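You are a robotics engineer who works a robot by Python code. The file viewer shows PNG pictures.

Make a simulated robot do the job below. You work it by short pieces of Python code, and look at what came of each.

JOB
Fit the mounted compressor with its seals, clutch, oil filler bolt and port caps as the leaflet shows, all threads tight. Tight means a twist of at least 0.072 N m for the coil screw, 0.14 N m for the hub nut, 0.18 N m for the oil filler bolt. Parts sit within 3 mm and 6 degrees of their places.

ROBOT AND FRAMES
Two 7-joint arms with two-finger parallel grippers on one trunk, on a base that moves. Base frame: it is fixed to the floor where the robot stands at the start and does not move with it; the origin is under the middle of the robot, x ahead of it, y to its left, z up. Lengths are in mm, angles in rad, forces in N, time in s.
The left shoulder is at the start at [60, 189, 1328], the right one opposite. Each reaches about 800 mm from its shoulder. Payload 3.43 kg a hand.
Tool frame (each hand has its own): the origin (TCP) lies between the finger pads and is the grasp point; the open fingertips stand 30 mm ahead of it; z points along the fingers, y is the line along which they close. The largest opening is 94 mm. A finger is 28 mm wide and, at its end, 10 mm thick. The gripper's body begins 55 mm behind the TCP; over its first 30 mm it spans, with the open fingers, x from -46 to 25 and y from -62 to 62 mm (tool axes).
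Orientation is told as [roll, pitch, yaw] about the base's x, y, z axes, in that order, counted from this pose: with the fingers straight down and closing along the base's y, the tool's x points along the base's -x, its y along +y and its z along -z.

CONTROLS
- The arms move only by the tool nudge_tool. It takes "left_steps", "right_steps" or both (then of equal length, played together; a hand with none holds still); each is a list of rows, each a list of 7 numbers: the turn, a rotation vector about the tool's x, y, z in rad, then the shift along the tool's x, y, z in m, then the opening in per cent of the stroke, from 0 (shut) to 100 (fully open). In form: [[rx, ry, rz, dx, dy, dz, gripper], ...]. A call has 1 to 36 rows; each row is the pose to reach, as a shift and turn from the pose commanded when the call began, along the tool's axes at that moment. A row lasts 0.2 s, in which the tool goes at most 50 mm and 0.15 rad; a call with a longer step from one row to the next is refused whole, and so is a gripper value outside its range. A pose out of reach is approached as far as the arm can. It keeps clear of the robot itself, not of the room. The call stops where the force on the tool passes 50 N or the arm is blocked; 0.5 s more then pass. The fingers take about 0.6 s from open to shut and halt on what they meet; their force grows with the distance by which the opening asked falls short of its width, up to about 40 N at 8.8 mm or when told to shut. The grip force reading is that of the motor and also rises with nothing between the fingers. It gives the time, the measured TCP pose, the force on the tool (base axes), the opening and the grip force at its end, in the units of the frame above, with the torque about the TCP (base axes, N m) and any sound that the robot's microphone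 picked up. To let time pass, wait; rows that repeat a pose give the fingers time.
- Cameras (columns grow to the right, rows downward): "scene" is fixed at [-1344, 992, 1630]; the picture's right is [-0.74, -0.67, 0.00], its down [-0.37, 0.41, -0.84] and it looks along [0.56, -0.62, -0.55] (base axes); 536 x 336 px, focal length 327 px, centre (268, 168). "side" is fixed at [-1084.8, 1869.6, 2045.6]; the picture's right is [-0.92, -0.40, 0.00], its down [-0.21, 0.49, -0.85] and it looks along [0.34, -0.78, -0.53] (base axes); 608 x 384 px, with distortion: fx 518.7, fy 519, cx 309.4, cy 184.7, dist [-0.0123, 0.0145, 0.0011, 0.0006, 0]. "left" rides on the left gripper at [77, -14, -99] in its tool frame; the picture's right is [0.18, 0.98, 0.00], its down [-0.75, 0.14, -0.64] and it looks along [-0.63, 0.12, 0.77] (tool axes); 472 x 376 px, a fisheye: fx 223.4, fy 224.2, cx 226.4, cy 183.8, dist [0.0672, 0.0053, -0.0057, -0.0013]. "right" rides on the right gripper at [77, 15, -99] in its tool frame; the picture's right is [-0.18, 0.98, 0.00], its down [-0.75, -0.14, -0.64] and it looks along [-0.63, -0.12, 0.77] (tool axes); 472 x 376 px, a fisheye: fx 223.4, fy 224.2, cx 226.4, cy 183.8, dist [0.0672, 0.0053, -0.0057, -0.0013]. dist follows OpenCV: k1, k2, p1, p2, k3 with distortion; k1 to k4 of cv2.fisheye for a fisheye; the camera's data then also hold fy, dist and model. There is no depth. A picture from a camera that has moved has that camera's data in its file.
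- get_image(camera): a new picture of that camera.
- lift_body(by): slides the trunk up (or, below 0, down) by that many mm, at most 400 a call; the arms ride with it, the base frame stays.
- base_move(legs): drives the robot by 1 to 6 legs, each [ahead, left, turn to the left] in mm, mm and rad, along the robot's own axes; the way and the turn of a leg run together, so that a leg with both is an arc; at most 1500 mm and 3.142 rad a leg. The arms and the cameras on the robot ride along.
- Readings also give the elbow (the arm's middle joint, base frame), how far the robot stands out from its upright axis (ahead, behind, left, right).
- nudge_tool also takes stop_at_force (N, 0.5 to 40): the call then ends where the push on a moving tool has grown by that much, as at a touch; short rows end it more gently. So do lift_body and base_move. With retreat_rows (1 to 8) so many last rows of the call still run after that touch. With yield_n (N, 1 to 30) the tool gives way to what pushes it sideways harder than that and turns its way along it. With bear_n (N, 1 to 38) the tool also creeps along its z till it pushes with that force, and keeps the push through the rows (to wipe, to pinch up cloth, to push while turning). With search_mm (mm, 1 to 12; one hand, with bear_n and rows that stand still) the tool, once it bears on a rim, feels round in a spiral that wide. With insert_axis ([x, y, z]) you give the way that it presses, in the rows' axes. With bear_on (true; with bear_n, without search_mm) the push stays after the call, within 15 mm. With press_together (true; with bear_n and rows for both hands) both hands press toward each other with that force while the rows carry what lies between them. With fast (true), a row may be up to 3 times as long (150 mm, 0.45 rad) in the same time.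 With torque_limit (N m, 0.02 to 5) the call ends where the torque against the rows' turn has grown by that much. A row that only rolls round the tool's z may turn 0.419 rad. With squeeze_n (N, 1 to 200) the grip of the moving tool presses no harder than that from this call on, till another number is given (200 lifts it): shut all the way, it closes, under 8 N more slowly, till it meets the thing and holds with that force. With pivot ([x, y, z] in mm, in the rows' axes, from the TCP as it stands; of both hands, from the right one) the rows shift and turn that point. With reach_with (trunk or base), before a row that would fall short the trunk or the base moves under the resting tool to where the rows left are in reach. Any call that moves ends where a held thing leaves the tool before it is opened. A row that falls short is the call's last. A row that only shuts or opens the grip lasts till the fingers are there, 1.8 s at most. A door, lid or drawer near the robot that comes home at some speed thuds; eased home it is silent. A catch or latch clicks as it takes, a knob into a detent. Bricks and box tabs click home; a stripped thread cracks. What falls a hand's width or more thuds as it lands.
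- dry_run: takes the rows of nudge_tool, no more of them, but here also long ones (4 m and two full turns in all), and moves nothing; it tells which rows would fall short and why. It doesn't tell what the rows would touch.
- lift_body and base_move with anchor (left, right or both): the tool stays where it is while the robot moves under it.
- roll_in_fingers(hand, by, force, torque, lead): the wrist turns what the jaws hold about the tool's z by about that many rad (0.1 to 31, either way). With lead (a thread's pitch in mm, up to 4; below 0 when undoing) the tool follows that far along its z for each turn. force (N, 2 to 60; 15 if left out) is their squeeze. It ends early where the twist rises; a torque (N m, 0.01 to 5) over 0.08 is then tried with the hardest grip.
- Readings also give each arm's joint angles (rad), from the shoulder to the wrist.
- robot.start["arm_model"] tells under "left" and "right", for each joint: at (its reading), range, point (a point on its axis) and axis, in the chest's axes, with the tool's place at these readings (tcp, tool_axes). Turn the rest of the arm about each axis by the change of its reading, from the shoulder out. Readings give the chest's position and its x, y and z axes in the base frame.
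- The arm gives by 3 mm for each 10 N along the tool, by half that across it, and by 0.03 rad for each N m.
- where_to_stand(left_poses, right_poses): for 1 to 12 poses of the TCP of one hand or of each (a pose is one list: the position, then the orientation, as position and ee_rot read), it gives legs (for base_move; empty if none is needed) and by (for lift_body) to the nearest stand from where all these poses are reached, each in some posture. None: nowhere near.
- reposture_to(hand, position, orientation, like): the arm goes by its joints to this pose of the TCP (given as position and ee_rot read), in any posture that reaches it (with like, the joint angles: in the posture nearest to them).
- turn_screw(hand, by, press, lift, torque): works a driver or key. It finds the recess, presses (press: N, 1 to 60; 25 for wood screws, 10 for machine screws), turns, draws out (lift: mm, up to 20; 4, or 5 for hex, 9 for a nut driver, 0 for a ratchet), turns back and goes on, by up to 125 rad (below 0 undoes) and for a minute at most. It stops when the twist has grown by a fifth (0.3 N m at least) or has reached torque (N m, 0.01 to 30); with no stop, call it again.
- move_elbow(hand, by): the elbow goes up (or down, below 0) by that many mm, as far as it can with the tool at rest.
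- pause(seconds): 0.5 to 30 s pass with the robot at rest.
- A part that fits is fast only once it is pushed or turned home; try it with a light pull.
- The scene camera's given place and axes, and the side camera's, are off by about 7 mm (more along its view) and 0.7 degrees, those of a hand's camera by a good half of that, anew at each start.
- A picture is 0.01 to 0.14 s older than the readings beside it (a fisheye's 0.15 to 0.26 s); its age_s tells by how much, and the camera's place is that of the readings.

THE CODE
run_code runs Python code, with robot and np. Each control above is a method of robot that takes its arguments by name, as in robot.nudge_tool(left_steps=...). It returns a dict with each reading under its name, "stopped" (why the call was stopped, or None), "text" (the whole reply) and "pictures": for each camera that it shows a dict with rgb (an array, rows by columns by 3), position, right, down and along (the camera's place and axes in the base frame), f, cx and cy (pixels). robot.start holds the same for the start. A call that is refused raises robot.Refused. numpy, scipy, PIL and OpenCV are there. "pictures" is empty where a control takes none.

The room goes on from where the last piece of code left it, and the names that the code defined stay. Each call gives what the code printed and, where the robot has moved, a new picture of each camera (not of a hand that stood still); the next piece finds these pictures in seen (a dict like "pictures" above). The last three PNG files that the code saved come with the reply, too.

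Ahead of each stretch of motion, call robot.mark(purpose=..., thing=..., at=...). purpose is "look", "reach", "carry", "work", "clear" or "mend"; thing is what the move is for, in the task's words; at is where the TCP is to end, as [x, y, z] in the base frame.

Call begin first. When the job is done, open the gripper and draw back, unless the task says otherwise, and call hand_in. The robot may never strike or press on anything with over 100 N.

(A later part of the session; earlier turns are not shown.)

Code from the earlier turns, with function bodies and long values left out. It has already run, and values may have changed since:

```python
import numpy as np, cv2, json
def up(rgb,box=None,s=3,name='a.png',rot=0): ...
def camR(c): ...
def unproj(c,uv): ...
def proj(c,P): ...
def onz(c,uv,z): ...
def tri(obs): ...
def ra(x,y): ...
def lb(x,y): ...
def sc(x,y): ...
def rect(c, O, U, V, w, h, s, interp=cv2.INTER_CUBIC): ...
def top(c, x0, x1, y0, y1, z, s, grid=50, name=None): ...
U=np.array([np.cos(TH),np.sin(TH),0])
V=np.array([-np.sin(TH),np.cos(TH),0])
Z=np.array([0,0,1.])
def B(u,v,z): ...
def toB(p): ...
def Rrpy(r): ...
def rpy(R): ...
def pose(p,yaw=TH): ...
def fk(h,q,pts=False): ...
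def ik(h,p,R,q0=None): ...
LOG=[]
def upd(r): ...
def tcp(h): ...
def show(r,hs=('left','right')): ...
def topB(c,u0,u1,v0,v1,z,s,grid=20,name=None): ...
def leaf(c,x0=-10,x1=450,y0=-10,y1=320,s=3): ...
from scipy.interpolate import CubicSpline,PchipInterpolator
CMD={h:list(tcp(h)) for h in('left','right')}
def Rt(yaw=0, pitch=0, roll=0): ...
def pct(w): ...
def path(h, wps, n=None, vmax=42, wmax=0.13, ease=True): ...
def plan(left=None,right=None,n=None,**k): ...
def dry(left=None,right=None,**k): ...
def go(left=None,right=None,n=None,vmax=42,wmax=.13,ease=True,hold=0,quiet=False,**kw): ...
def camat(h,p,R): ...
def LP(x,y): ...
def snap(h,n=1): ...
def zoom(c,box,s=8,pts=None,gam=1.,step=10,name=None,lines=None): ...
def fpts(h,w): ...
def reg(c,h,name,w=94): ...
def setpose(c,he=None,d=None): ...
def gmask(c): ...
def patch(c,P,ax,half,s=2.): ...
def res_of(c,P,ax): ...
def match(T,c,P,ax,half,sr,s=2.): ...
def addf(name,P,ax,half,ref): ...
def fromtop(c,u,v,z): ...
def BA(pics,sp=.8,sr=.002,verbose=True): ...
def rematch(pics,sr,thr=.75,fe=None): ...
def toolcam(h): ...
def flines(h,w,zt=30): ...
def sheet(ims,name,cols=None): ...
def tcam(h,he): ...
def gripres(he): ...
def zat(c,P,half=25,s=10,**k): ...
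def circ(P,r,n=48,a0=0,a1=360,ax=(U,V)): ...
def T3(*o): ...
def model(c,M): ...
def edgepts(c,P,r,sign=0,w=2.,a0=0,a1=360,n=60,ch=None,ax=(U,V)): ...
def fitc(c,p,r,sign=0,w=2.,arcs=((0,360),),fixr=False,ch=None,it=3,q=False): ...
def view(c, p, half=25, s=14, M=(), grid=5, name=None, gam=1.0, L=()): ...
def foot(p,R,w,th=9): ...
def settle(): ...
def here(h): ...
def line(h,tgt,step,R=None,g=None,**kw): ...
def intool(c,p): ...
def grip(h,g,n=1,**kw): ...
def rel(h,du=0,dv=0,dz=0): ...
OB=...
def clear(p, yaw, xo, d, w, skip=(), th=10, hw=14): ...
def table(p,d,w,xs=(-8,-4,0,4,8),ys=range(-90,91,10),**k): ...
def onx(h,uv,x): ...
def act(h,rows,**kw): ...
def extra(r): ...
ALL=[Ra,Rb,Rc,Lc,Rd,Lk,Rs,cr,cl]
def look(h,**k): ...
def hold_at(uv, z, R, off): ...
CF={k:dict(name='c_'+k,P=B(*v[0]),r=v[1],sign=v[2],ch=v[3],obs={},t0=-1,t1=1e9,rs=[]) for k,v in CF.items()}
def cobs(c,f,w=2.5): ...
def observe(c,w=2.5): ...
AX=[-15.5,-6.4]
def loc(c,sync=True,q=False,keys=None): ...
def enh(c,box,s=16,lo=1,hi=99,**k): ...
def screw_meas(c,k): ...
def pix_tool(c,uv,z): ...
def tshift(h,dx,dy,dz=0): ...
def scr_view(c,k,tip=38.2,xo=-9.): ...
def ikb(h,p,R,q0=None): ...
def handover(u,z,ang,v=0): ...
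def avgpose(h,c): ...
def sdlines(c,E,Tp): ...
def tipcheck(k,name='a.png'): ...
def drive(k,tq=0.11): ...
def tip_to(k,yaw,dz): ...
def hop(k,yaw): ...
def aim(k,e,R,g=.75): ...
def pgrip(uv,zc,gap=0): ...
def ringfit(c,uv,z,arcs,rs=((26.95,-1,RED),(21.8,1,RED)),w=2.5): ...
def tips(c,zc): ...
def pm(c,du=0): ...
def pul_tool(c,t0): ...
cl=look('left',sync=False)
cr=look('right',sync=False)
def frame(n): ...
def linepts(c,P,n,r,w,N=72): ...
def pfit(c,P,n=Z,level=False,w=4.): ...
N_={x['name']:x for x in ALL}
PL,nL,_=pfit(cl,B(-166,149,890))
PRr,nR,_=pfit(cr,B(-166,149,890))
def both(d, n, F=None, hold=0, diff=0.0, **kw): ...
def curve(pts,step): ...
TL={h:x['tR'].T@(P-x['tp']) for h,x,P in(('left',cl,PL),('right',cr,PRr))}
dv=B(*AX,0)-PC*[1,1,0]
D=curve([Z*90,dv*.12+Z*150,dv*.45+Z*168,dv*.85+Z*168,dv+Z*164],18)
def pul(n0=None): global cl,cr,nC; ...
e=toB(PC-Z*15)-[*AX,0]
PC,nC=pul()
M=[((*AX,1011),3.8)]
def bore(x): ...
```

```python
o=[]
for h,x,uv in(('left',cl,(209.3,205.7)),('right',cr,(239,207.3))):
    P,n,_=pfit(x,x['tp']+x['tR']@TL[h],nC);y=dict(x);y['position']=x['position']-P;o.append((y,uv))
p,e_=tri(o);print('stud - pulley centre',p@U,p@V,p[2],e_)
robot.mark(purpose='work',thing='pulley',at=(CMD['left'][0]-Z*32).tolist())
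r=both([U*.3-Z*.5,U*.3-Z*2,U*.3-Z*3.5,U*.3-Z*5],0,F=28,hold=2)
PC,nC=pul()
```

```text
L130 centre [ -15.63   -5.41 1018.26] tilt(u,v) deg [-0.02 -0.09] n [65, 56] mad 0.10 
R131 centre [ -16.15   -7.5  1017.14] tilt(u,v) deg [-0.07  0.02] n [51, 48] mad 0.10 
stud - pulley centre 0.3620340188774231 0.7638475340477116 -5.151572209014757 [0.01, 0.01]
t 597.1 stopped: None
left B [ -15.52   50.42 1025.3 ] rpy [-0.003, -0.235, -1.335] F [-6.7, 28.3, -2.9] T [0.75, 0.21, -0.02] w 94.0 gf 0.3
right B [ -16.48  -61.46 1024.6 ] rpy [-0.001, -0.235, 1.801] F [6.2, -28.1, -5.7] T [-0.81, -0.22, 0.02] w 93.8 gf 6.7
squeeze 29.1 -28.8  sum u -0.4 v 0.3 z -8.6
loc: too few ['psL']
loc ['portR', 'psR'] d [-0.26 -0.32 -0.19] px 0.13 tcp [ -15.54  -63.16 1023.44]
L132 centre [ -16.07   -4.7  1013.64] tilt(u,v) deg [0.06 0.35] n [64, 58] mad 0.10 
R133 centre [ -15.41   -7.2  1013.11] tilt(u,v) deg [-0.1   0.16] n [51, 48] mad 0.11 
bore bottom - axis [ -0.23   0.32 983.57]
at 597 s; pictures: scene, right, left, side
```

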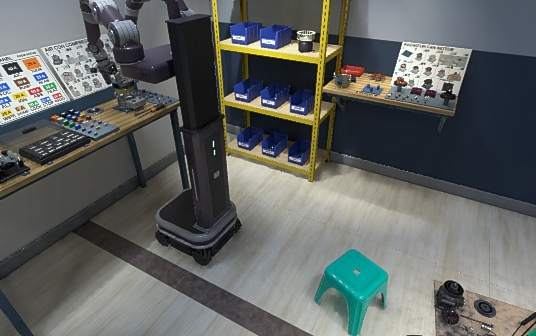

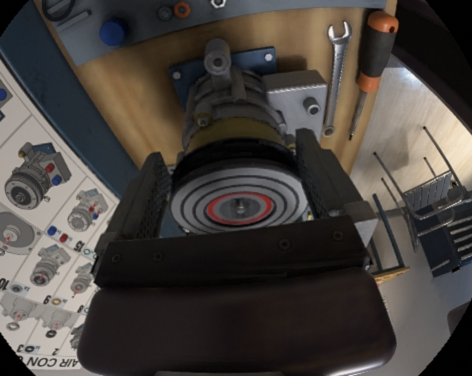

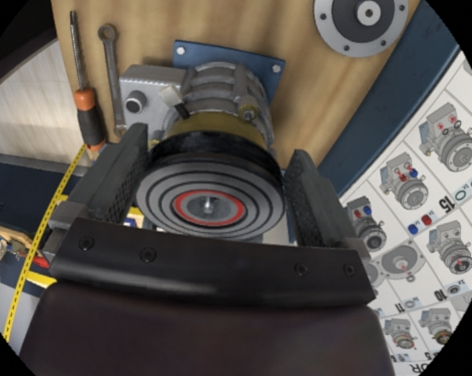

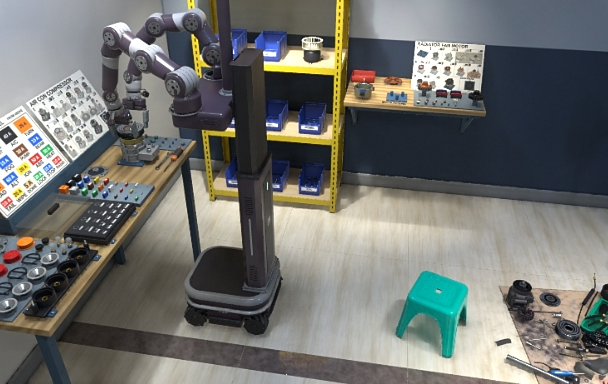

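```python
import inspect
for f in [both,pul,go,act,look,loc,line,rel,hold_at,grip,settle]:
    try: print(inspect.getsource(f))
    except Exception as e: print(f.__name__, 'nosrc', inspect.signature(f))
print(CF)
print(toB(tcp('left')),toB(tcp('right')))
```

```text
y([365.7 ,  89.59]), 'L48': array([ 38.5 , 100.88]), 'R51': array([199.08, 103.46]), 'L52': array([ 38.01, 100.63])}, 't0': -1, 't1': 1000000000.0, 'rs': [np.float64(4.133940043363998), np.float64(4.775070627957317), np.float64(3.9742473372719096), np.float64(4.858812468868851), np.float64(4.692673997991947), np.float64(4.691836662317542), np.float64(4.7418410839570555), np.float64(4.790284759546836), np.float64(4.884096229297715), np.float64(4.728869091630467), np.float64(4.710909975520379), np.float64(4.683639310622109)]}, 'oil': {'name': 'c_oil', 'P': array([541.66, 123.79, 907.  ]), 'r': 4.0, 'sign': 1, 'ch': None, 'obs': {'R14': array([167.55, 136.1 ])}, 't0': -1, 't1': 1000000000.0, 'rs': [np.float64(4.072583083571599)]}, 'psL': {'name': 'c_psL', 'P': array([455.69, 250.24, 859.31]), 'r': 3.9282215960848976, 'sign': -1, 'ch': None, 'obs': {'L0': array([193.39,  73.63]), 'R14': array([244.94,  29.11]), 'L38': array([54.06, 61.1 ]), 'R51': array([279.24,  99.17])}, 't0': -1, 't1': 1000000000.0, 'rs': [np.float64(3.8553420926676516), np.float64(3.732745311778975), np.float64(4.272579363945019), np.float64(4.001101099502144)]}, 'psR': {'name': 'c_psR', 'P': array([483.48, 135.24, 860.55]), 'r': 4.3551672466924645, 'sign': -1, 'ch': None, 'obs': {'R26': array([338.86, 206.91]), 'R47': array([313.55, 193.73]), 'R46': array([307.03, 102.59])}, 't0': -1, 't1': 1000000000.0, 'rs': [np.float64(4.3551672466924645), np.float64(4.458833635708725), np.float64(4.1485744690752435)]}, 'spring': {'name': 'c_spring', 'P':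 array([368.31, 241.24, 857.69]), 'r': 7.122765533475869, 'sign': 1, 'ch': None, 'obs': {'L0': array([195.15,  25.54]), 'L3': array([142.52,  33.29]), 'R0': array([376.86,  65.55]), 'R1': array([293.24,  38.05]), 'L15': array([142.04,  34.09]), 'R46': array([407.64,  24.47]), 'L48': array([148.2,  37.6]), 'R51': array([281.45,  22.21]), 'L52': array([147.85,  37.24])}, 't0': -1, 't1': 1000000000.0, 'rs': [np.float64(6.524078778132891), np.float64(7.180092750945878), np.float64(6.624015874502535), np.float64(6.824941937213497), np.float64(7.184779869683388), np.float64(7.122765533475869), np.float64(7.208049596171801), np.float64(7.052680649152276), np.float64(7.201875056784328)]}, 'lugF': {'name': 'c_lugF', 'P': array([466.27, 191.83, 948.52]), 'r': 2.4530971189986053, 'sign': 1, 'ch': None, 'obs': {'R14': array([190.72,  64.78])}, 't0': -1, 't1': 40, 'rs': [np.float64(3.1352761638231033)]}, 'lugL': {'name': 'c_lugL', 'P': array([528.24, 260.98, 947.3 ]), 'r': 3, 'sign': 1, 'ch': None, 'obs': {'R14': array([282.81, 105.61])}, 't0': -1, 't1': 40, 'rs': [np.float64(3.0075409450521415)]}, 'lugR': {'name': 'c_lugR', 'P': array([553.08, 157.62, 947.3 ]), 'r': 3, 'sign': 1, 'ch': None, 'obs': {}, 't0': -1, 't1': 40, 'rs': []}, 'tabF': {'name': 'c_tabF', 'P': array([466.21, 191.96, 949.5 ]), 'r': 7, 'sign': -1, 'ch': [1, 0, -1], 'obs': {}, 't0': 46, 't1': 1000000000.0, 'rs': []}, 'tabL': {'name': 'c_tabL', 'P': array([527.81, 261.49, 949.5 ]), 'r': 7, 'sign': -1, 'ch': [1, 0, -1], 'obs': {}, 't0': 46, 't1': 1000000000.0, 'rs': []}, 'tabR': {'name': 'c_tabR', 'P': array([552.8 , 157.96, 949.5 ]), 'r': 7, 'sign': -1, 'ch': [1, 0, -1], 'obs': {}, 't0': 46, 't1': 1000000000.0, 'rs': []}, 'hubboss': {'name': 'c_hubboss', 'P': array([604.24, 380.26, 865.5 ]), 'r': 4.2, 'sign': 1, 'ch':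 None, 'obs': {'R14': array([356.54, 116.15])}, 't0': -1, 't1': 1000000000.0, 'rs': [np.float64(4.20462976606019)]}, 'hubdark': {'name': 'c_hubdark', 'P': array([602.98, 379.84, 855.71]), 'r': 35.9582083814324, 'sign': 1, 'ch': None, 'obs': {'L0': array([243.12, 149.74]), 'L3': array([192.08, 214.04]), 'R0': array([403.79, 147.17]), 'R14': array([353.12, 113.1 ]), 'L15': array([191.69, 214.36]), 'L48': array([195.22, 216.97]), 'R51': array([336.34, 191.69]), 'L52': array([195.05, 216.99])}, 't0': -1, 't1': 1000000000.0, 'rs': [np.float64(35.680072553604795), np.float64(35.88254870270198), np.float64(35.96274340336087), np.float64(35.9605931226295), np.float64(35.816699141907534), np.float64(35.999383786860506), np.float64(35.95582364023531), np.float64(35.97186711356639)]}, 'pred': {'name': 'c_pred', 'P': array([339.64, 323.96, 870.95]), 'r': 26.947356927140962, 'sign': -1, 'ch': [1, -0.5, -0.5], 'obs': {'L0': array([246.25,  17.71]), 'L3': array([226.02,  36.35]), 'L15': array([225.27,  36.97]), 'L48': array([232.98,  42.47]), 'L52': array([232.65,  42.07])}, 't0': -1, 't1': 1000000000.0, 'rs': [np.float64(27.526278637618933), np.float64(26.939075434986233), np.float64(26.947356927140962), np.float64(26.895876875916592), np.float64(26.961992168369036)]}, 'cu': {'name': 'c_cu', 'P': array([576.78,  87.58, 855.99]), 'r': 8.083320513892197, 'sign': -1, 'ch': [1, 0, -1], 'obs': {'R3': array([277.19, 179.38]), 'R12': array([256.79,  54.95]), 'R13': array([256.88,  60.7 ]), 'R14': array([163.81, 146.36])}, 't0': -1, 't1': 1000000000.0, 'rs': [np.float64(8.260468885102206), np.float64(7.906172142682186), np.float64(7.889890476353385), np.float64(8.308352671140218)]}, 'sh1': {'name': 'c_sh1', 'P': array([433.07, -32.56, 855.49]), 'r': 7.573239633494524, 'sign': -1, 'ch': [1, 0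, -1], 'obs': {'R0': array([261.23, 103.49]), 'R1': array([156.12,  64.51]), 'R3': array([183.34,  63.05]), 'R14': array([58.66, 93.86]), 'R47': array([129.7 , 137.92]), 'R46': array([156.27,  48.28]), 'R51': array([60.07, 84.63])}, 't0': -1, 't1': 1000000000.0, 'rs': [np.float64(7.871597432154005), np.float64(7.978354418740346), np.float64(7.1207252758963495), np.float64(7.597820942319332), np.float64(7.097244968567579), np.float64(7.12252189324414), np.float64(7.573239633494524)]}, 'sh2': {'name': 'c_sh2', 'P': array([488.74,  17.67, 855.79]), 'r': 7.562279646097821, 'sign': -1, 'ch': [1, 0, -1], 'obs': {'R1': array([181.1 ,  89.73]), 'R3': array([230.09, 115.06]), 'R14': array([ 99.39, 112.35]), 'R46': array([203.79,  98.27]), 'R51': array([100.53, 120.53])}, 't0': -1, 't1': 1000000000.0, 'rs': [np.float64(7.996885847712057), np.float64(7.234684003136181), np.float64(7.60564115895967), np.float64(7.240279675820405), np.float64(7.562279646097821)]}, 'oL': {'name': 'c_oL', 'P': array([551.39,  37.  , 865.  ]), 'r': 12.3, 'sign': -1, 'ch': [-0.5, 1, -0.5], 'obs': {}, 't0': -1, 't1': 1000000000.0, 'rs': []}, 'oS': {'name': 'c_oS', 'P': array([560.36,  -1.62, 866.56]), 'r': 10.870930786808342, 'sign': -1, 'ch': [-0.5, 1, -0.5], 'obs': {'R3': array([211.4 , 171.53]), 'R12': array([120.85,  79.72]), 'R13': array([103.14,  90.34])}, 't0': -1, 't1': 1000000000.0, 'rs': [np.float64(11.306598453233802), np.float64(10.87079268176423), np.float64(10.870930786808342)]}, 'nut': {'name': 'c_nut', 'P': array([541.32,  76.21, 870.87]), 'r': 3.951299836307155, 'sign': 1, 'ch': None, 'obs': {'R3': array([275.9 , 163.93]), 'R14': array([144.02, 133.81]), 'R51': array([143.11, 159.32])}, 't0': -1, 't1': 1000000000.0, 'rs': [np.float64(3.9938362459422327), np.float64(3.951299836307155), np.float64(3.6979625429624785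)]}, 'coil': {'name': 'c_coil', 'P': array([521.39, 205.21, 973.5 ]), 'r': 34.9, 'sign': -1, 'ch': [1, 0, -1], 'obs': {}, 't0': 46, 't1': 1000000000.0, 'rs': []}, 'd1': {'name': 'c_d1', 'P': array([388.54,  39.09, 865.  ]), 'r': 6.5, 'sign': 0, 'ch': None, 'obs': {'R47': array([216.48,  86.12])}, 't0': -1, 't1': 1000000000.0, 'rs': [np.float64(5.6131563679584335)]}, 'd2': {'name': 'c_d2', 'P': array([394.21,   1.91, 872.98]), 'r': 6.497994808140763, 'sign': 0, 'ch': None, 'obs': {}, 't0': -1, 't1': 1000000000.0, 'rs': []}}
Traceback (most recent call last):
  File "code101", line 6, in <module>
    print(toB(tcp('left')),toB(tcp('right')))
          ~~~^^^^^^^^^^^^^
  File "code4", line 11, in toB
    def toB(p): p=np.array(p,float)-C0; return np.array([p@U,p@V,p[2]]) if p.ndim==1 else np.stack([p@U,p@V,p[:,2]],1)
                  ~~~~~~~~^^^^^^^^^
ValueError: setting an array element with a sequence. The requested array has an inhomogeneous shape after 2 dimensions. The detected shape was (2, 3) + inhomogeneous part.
at 597 s; pictures: none, as the robot has not moved
```

```python
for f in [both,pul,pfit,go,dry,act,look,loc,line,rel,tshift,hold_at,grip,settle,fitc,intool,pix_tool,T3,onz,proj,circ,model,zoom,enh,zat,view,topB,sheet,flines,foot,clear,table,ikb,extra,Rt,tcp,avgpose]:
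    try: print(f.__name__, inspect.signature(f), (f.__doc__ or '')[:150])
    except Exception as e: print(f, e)
print(list(CF.keys()))
print(toB(tcp('left')[0]),toB(tcp('right')[0]))
print(OB)
```

```text
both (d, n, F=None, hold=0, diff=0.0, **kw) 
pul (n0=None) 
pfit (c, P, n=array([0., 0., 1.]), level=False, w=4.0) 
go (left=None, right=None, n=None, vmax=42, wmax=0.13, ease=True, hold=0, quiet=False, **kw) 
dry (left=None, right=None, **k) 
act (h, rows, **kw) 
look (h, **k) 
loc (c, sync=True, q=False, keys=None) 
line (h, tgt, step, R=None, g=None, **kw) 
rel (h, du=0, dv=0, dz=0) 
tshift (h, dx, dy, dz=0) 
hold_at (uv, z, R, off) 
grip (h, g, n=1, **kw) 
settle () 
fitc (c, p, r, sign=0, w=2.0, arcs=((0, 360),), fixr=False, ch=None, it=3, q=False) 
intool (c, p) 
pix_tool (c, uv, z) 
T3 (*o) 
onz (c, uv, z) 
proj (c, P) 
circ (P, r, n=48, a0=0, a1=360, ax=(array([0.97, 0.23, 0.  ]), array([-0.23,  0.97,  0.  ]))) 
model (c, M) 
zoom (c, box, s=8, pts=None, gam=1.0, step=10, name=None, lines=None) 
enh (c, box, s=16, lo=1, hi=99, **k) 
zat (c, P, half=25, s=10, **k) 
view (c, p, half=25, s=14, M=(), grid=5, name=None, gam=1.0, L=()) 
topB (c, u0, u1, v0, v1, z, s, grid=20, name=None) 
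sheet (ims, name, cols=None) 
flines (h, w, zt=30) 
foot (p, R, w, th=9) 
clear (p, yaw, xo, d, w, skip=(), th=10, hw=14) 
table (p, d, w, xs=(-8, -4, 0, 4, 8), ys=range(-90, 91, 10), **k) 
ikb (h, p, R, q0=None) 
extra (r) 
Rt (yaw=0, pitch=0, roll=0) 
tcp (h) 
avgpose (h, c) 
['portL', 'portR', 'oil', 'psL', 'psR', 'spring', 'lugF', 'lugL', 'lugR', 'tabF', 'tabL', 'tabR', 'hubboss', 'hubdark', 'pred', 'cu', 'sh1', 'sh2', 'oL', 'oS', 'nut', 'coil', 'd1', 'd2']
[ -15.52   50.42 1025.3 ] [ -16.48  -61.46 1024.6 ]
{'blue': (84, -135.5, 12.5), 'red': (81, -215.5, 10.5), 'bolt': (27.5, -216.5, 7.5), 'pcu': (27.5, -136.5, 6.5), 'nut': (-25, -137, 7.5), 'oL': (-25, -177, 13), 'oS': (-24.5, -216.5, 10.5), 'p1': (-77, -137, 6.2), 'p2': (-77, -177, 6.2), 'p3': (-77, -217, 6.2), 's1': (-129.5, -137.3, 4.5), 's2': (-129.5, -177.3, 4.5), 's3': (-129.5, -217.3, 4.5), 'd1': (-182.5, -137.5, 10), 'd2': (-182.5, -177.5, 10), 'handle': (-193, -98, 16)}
at 597 s; pictures: none, as the robot has not moved
```

```python
CF_off={}
CF_off['pred']=CF.pop('pred')
robot.mark(purpose='carry',thing='pulley',at=list(B(-15.5,50.4,997)))
r=both(-Z*8,5,F=28,hold=2)
print(r['text'][:900] if r else None)
PC,nC=pul()
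```

```text
t 598.7 stopped: None
left B [ -16.51   50.14 1017.9 ] rpy [-0.005, -0.233, -1.333] F [-8.0, 27.9, -3.3] T [0.8, 0.23, 0.0] w 94.0 gf 0.2
right B [ -15.8   -61.21 1016.2 ] rpy [0.001, -0.237, 1.803] F [6.2, -26.0, -4.6] T [-0.75, -0.18, 0.02] w 93.8 gf 6.2
squeeze 29.0 -26.7  sum u -1.3 v 2.3 z -7.9
time: 598.7
left_position: [507.4, 260.0, 1017.9]
left_ee_rot: [-0.005, -0.233, -1.333]
left_ft_force: [-8.0, 27.9, -3.3]
left_mean force: [-8.09, 27.38, -2.9]
left_torque: [0.8, 0.23, 0.0]
left_grip_width: 94.0
left_grip_force: 0.2
left_joint angles: [-0.271, 1.119, -0.185, 1.95, -2.271, -0.297, 1.014]
left_elbow: [391.9, 309.6, 1468.3]
right_position: [533.7, 151.8, 1016.2]
right_ee_rot: [0.001, -0.237, 1.803]
right_ft_force: [6.2, -26.0, -4.6]
right_mean force: [5.52, -25.98, -4.1]
right_torque: [-0.75, -0.18, 0.02]
right_grip_width: 93.8
right_grip_force: 6.2
right_joint angles: [-0.169, 0.543, 0.955, 1.218, 0.567, 0.447, -1.927]
right_elbow: [407.3, 47.3, 1448.5]
left joints allow a turn about the tool's z of: [4.014, -1.92]
right joints allow a turn about the tool's z of: [5.236, -1.222]
trunk travel left (down, up): [-907.0, 83.0]
robot x, y, heading: [86.1, 127.3, 0.222]
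stands o
loc: too few ['psL']
loc ['psR', 'cu'] d [ 0.01 -1.75 -0.16] px 0.06 tcp [ -16.02  -63.12 1015.56]
L134 centre [ -15.98   -5.59 1005.96] tilt(u,v) deg [ 0.17 -0.01] n [65, 58] mad 0.10 
R135 centre [ -16.06   -7.47 1005.45] tilt(u,v) deg [-0.11  0.06] n [51, 48] mad 0.10 
bore bottom - axis [ -0.53  -0.14 975.91]
at 599 s; pictures: scene, right, left, side
```

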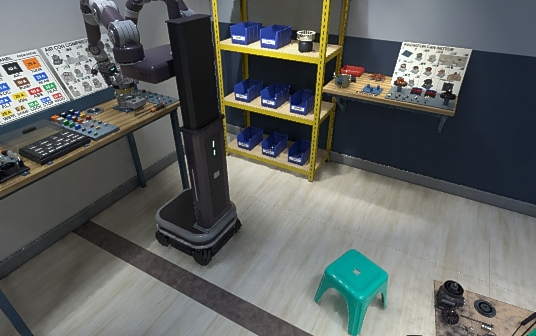

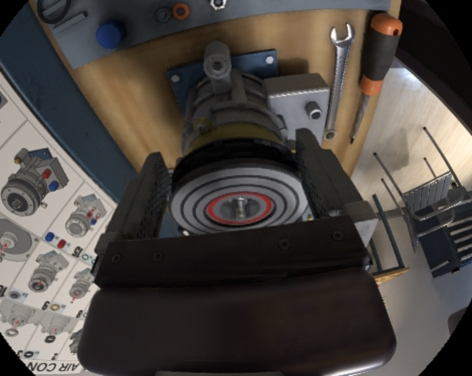

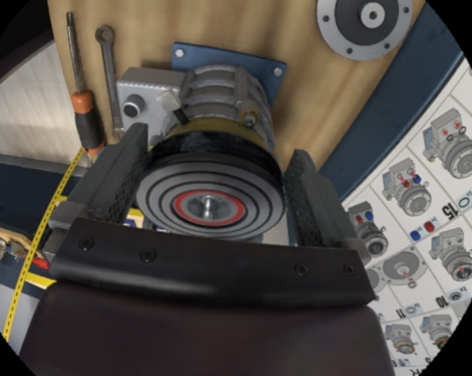

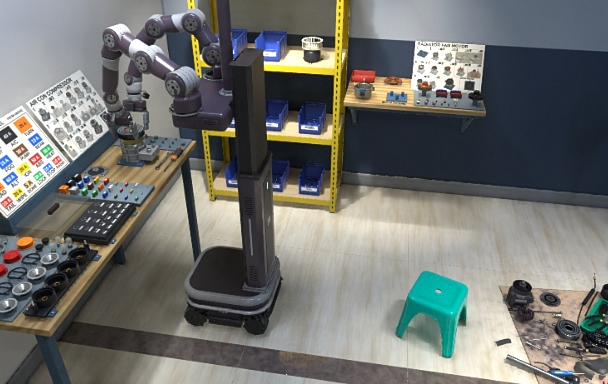

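```python
r=both(-Z*9,6,F=28,hold=2)
PC,nC=pul()
```

```text
t 600.5 stopped: None
left B [ -17.18   49.89 1009.  ] rpy [-0.003, -0.235, -1.335] F [-8.1, 28.0, -1.6] T [0.73, 0.22, -0.05] w 94.0 gf 0.1
right B [ -16.49  -62.38 1006.4 ] rpy [-0.001, -0.235, 1.801] F [5.1, -26.3, -5.5] T [-0.78, -0.2, -0.03] w 93.9 gf 6.6
squeeze 29.1 -26.8  sum u -2.5 v 2.3 z -7.1
loc: too few ['psL']
loc ['psR', 'cu'] d [-0.86 -0.19  0.5 ] px 0.13 tcp [ -15.9   -63.05 1005.75]
L136 centre [-16.85  -4.79 994.83] tilt(u,v) deg [ 0.11 -0.52] n [61, 57] mad 0.10 
R137 centre [-15.82  -7.55 995.95] tilt(u,v) deg [-0.04 -0.52] n [50, 47] mad 0.10 
bore bottom - axis [ -0.85   0.5  965.59]
at 601 s; pictures: scene, right, left, side
```

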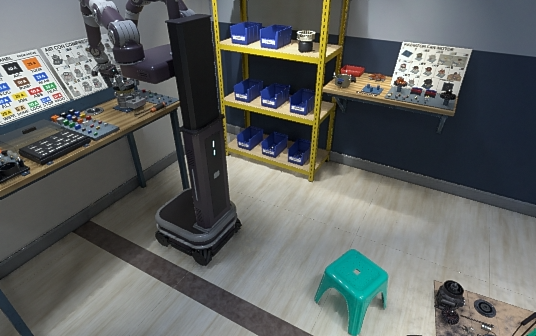

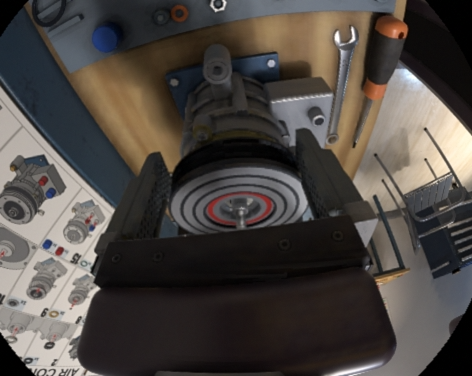

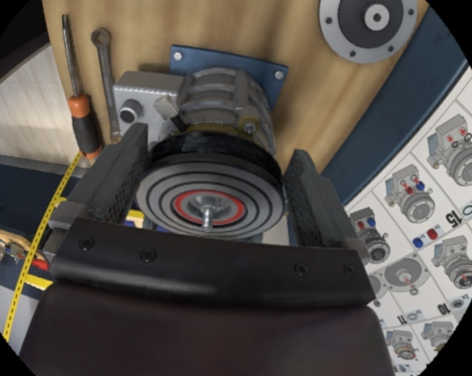

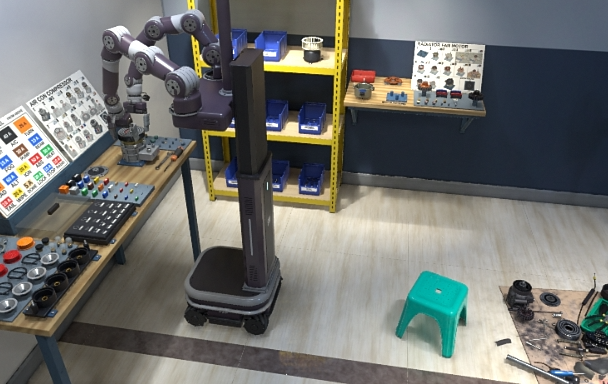

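```python
r=both(-Z*9,7,F=28,hold=2,diff=0.5)
PC,nC=pul()
```

```text
t 602.5 stopped: None
left B [-15.64  50.76 999.8 ] rpy [-0.005, -0.233, -1.337] F [-7.4, 27.7, -3.1] T [0.77, 0.26, -0.07] w 94.0 gf 0.8
right B [-15.43 -62.22 997.3 ] rpy [0.001, -0.237, 1.801] F [6.9, -24.8, -4.4] T [-0.75, -0.23, -0.03] w 93.9 gf 6.7
squeeze 28.7 -25.7  sum u 0.2 v 2.9 z -7.5
loc: too few ['psL']
loc ['psR', 'cu'] d [-2.   -1.89 -0.29] px 0.07 tcp [-15.85 -63.05 997.1 ]
L138 centre [-16.87  -4.87 986.14] tilt(u,v) deg [ 0.15 -0.13] n [63, 57] mad 0.09 
R139 centre [-15.74  -7.59 987.08] tilt(u,v) deg [-0.06  0.08] n [51, 48] mad 0.11 
bore bottom - axis [ -0.83   0.18 956.81]
at 603 s; pictures: scene, right, left, side
```

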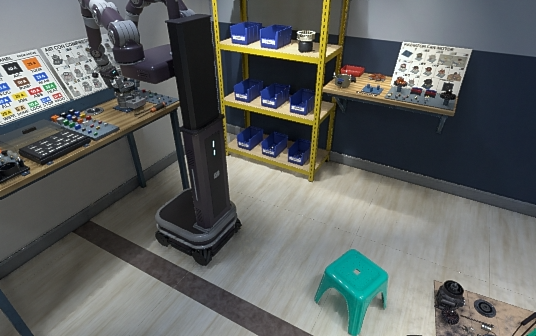

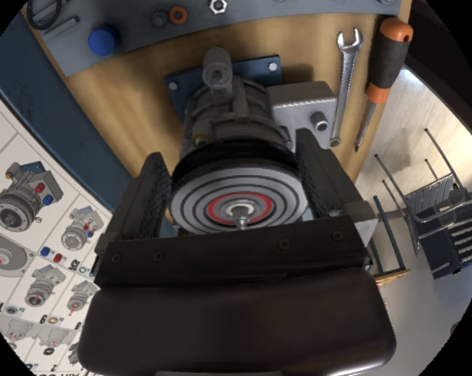

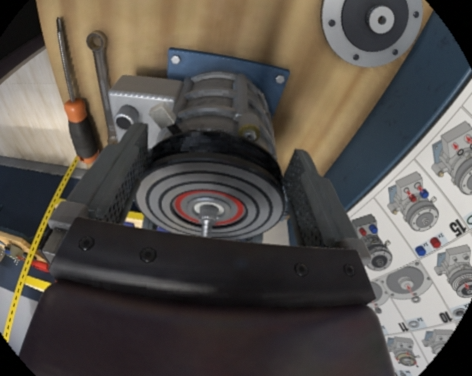

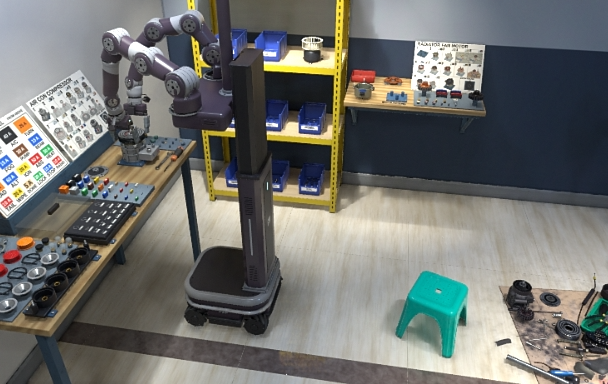

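```python
robot.mark(purpose='work',thing='pulley',at=list(B(-15.5,50.4,994)))
r=both(-Z*4,4,F=28,hold=2)
PC,nC=pul()
```

```text
t 603.9 stopped: None
left B [-15.93  50.83 997.4 ] rpy [-0.005, -0.237, -1.335] F [-6.4, 28.1, 2.3] T [0.66, 0.32, -0.05] w 94.0 gf 0.9
right B [-16.51 -61.14 994.7 ] rpy [0.001, -0.239, 1.803] F [4.9, -25.2, 0.9] T [-0.62, -0.08, 0.0] w 93.9 gf 6.5
squeeze 28.8 -25.7  sum u -0.8 v 3.2 z 3.2
loc: too few ['psL']
loc ['psR', 'cu'] d [-0.29 -1.71  0.29] px 0.12 tcp [-15.54 -62.7  994.14]
L140 centre [-16.1   -5.61 985.65] tilt(u,v) deg [0.05 0.1 ] n [63, 56] mad 0.10 
R141 centre [-15.54  -7.15 983.96] tilt(u,v) deg [0.05 0.22] n [51, 48] mad 0.10 
bore bottom - axis [ -0.35  -0.06 955.01]
at 604 s; pictures: scene, side
```

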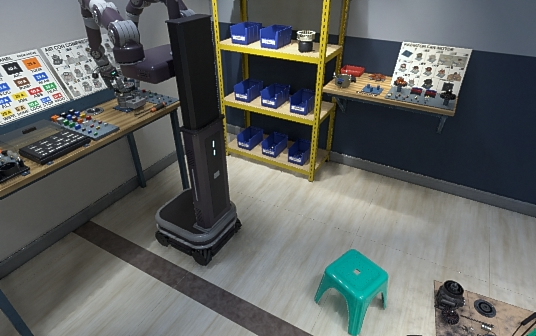

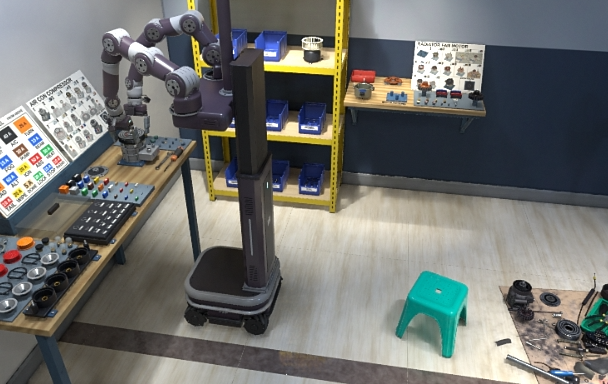

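```python
r=both(-Z*3.5,3,F=28,hold=2)
print([l for l in r['text'].split('\n') if 'sound' in l.lower() or 'click' in l.lower()])
PC,nC=pul()
cL=ALL[-2] if isinstance(ALL,list) else None
print(type(ALL))
```

```text
t 605.1 stopped: None
left B [-16.01  50.95 997.3 ] rpy [-0.004, -0.243, -1.333] F [-6.2, 28.2, 10.2] T [0.53, 0.37, -0.07] w 94.0 gf 0.1
right B [-16.53 -61.24 994.6 ] rpy [0.0, -0.243, 1.802] F [4.6, -26.4, 8.1] T [-0.55, -0.06, 0.02] w 93.9 gf 6.1
squeeze 28.9 -26.8  sum u -1.1 v 2.1 z 18.3
[]
loc: too few ['psL']
loc ['psR', 'cu'] d [-1.99 -1.82 -0.25] px 0.08 tcp [-15.5  -63.21 994.16]
L142 centre [-17.37  -6.41 985.1 ] tilt(u,v) deg [0.15 0.13] n [62, 60] mad 0.10 
R143 centre [-15.47  -7.35 984.15] tilt(u,v) deg [ 0.01 -0.03] n [51, 48] mad 0.09 
bore bottom - axis [ -0.96  -0.51 954.83]
<class 'list'>
at 605 s; pictures: scene, side
```

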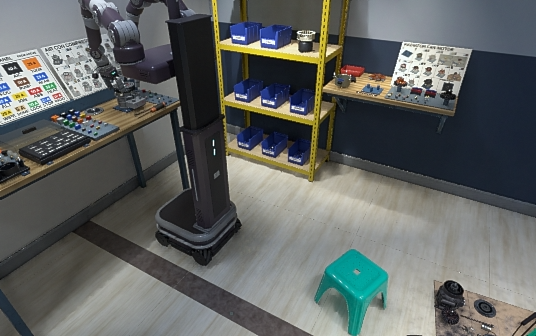

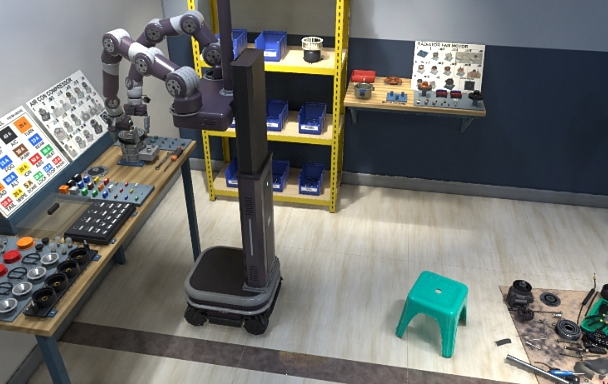

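```python
cL=ALL[-2]; cR=ALL[-1]
view(cL,(-15.5,-6.4,985),half=40,s=12,name='a.png')
view(cR,(-15.5,-6.4,985),half=40,s=12,name='b.png')
print(toB(CMD['left'][0]),toB(CMD['right'][0]))
```

```text
[-16.01  50.95 997.3 ] [-16.53 -61.24 994.6 ]
at 605 s; pictures: a.png, b.png
```

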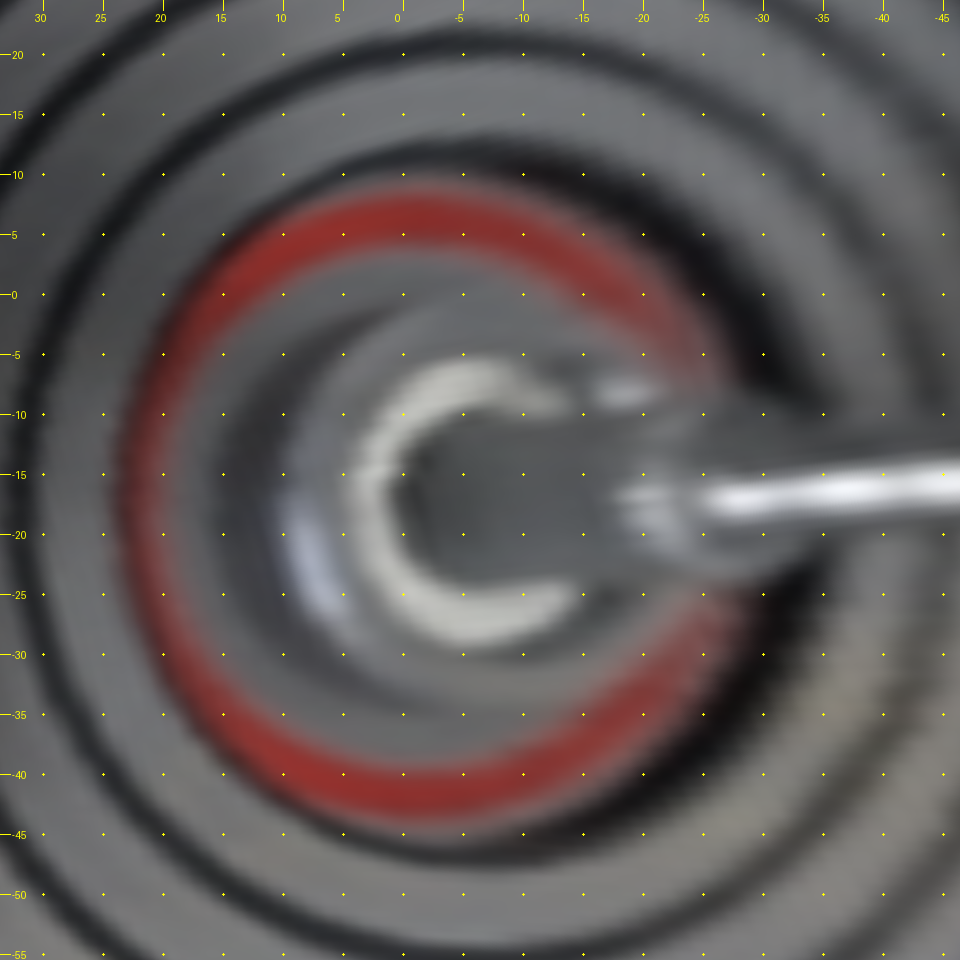

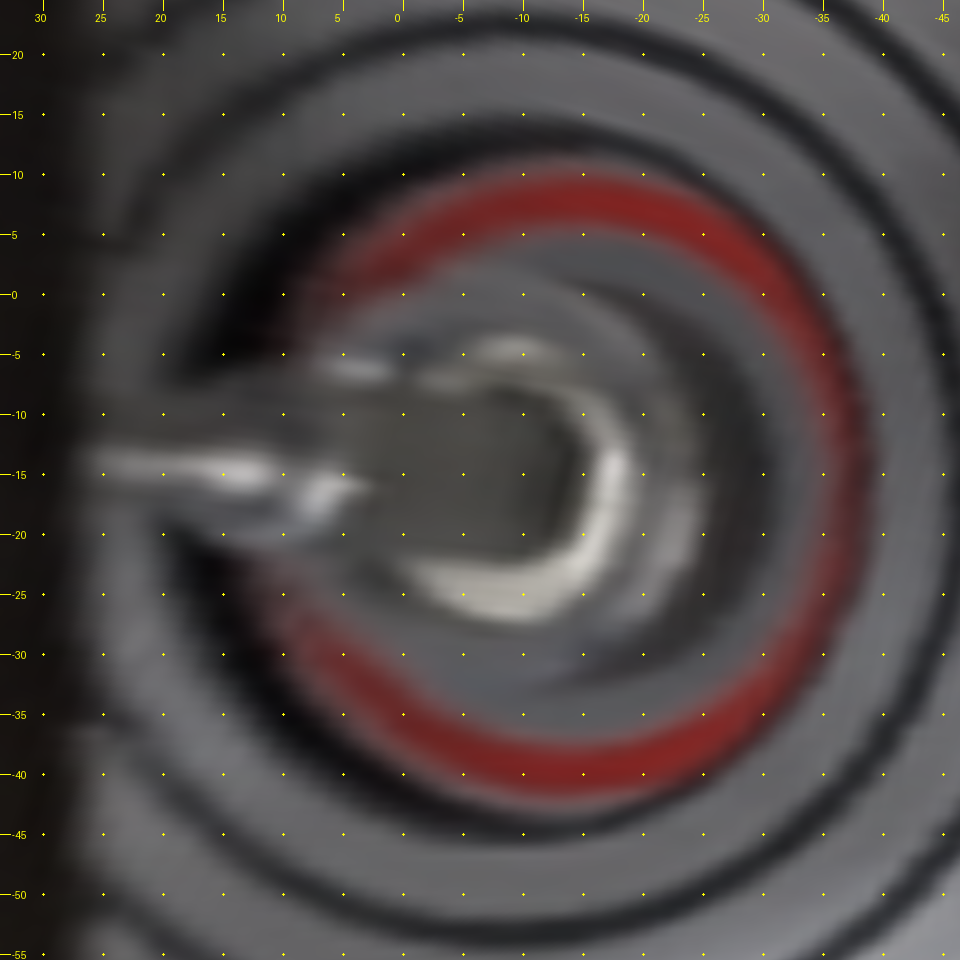

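```python
P=B(135,-195,860)
L=[]
for i,c in enumerate(ALL):
    try:
        uv=np.array(proj(c,P)).ravel()
    except Exception as e:
        print(i,e); continue
    H,W=c['rgb'].shape[:2]
    d=np.linalg.norm(np.array(c['position'])-P)
    if 10<uv[0]<W-10 and 10<uv[1]<H-10 and (P-np.array(c['position']))@np.array(c['along'])>0:
        L.append((round(d),i,c.get('id',c.get('name')),np.round(uv),np.round(toB(c['position']))))
L.sort(key=lambda x:x[0])
for l in L[:40]: print(l)
print(ALL[-1].keys())
```

```text
(207, 1, 'R13', array([256., 226.]), array([ -15., -138.,  990.]))
(221, 0, 'R12', array([256., 208.]), array([ -17., -140., 1011.]))
(363, 19, 'R61', array([ 90., 267.]), array([-197., -246.,  997.]))
(368, 18, 'R60', array([ 98., 257.]), array([-194., -249., 1014.]))
(385, 26, 'R68', array([272., 295.]), array([-223., -203., 1001.]))
(390, 7, 'R46', array([228., 229.]), array([-167., -143., 1101.]))
(391, 25, 'R67', array([274., 289.]), array([-226., -209., 1010.]))
(397, 6, 'R47', array([223., 291.]), array([-224., -125., 1013.]))
(404, 4, 'R26', array([240., 298.]), array([-240., -151., 1006.]))
(407, 29, 'R71', array([370., 204.]), array([  49.,  131., 1088.]))
(407, 30, 'R72', array([369., 206.]), array([  48.,  131., 1087.]))
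(412, 28, 'R70', array([369., 201.]), array([  48.,  132., 1094.]))
(425, 27, 'R69', array([363., 194.]), array([  49.,  134., 1115.]))
(425, 53, 'R95', array([118.,  74.]), array([ -53., -130., 1236.]))
(426, 14, 'R56', array([146., 244.]), array([-164.,    6., 1087.]))
(428, 31, 'R73', array([361., 193.]), array([  50.,  134., 1120.]))
(429, 13, 'R55', array([148., 242.]), array([-165.,    7., 1091.]))
(431, 11, 'R53', array([148., 241.]), array([-165.,    7., 1094.]))
(433, 98, 'L140', array([281., 212.]), array([ -27.,  147., 1072.]))
(433, 100, 'L142', array([282., 212.]), array([ -28.,  147., 1070.]))
(434, 2, 'R14', array([181., 210.]), array([ -87.,   39., 1151.]))
(434, 96, 'L138', array([281., 213.]), array([ -27.,  147., 1073.]))
(435, 51, 'R93', array([121.,  71.]), array([ -50., -130., 1248.]))
(439, 59, 'R101', array([141., 133.]), array([ -79.,  -81., 1226.]))
(439, 94, 'L136', array([281., 209.]), array([ -27.,  148., 1082.]))
(440, 55, 'R97', array([325., 115.]), array([  43.,   18., 1234.]))
(444, 9, 'R51', array([153., 230.]), array([-164.,    6., 1118.]))
(444, 34, 'L76', array([401., 285.]), array([-212.,   57.,  975.]))
(444, 92, 'L134', array([280., 204.]), array([ -27.,  147., 1093.]))
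(445, 16, 'R58', array([151., 232.]), array([-167.,    5., 1118.]))
(448, 90, 'L132', array([280., 201.]), array([ -27.,  148., 1100.]))
(450, 33, 'L75', array([393., 261.]), array([-210.,   49., 1016.]))
(450, 57, 'R99', array([305., 141.]), array([  15.,   27., 1232.]))
(450, 88, 'L130', array([279., 198.]), array([ -26.,  147., 1105.]))
(454, 75, 'L117', array([396., 272.]), array([-214.,   60., 1000.]))
(455, 86, 'L128', array([278., 198.]), array([ -26.,  150., 1109.]))
(469, 82, 'L124', array([277., 185.]), array([ -25.,  148., 1136.]))
(469, 84, 'L126', array([277., 185.]), array([ -25.,  148., 1136.]))
(472, 49, 'R91', array([ 78., 101.]), array([-133.,  -67., 1227.]))
(483, 74, 'L116', array([361.,  77.]), array([-131.,  137., 1089.]))
dict_keys(['position', 'right', 'down', 'along', 'f', 'cx', 'cy', 'fy', 'dist', 'model', 'age_s', 'rgb', 'cmd', 'h', 'all', 'n', 'name', 'w', 'rawR', 'rawp', 'd', 'tp', 'tR', 'mask'])
at 605 s; pictures: none, as the robot has not moved
```

```python
ims=[]
for i in [1,2,53,29]:
    ims.append(zat(ALL[i],B(135,-190,860),half=45 if i==1 else 28,s=6 if i==1 else 9))
print(type(ims[0]))
sheet(ims,'a.png',cols=2)
cR=ALL[-1]
zoom(cR,(0,0,140,110),s=7,name='b.png')
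from PIL import Image
Image.fromarray(ALL[1]['rgb'].astype(np.uint8)).resize((944,752),Image.BICUBIC).save('c.png')
```

```text
<class 'PIL.Image.Image'>
at 605 s; pictures: a.png, b.png, c.png
```

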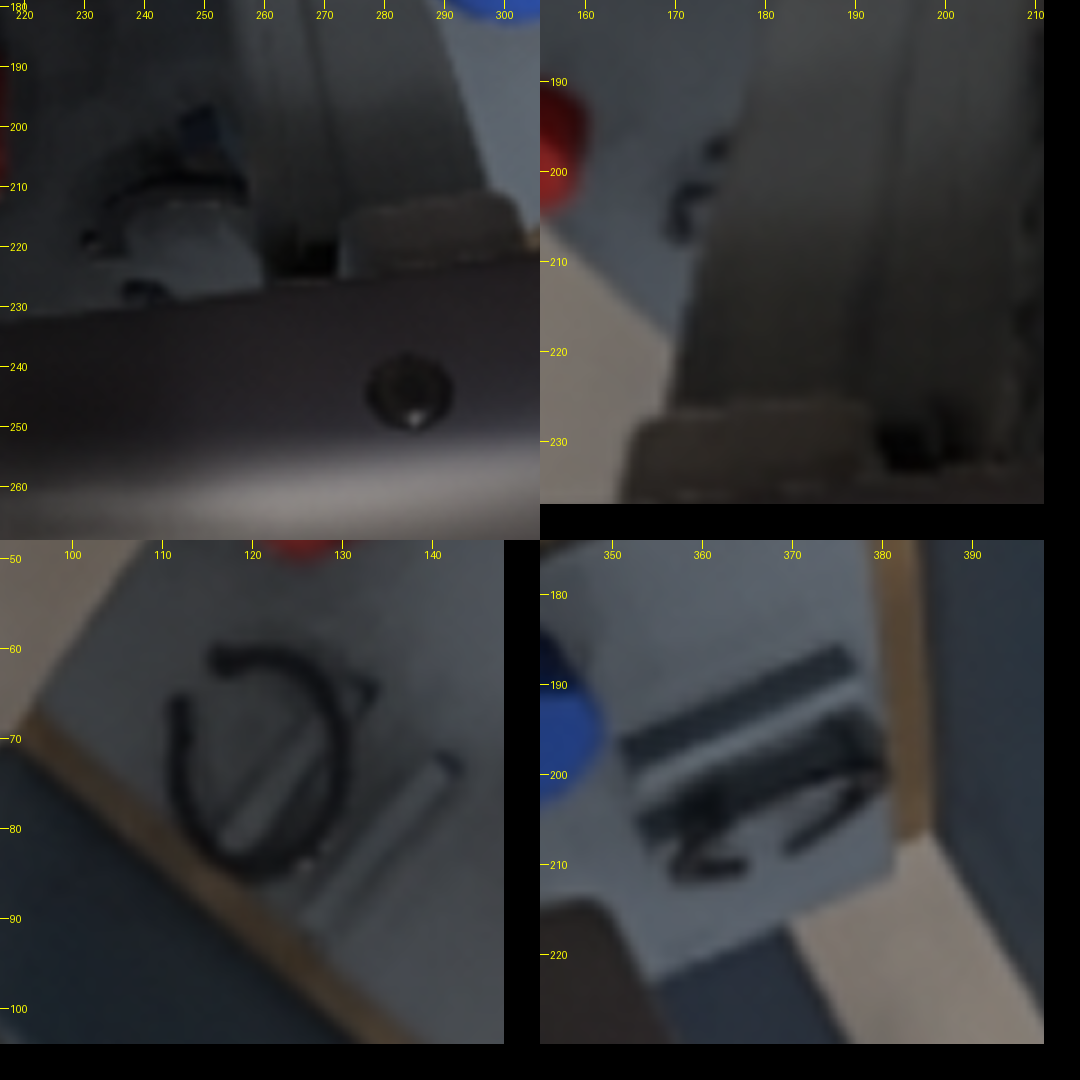

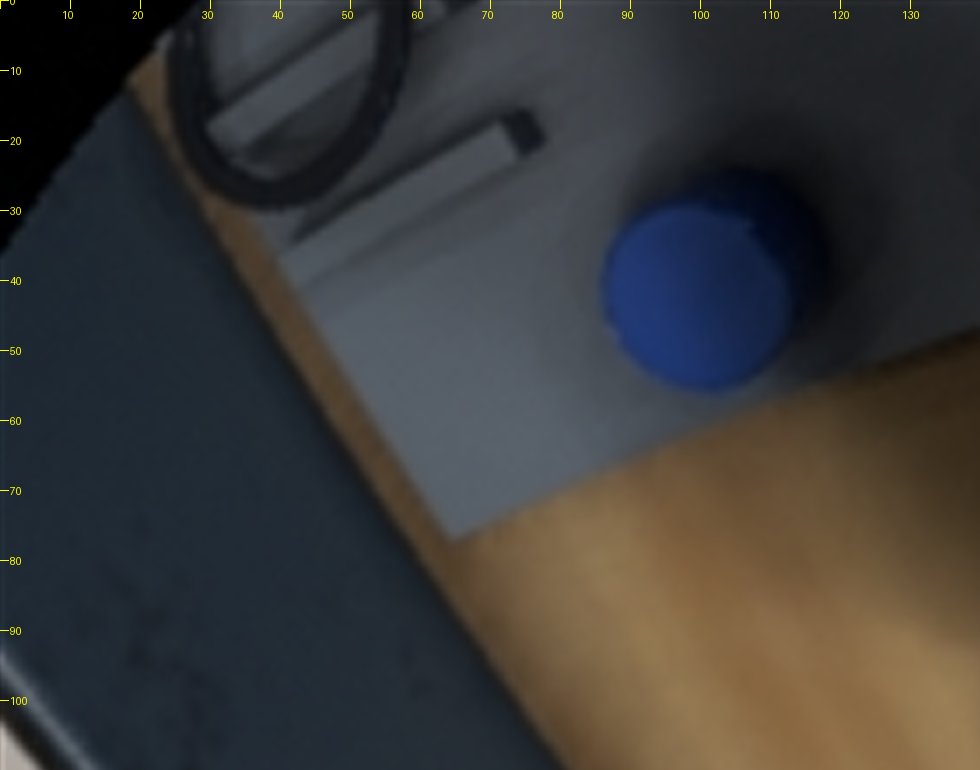

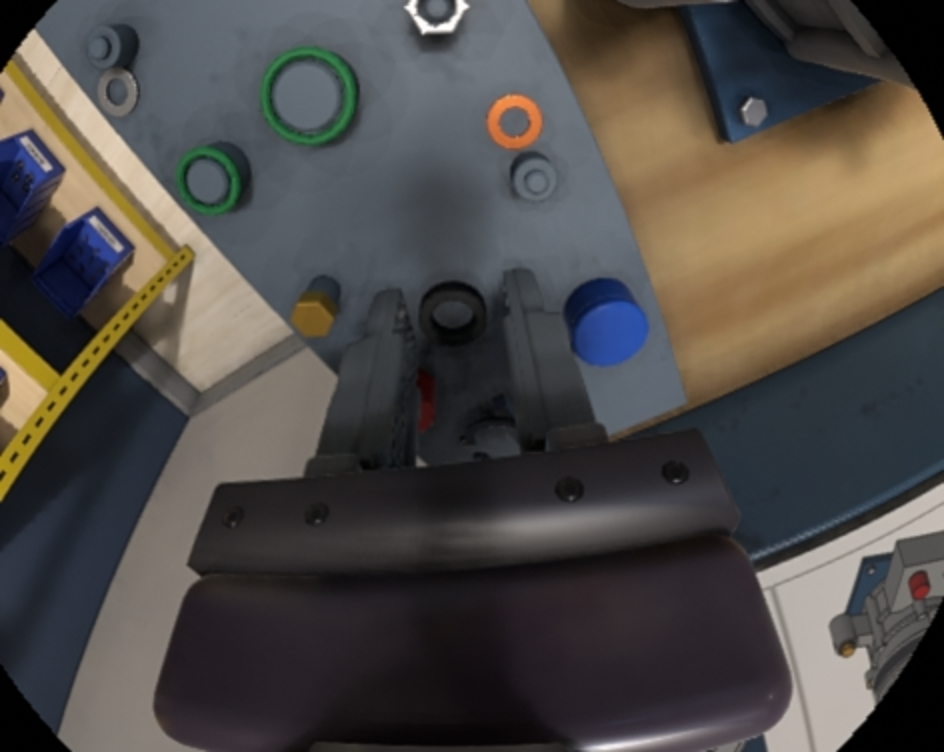

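```python
names={c['name']:i for i,c in enumerate(ALL)}
def im2(i,s=2,name=None):
    im=Image.fromarray(np.clip(ALL[i]['rgb'],0,255).astype(np.uint8)).resize((472*s,376*s),Image.BICUBIC)
    if name: im.save(name)
    return im
zoom(ALL[names['R71']],(290,60,472,300),s=5,gam=0.7,name='a.png')
zoom(ALL[names['R95']],(60,20,260,220),s=5,gam=0.7,name='b.png')
zoom(ALL[names['R46']],(120,150,330,300),s=5,gam=0.7,name='c.png')
```

```text
at 605 s; pictures: a.png, b.png, c.png
```

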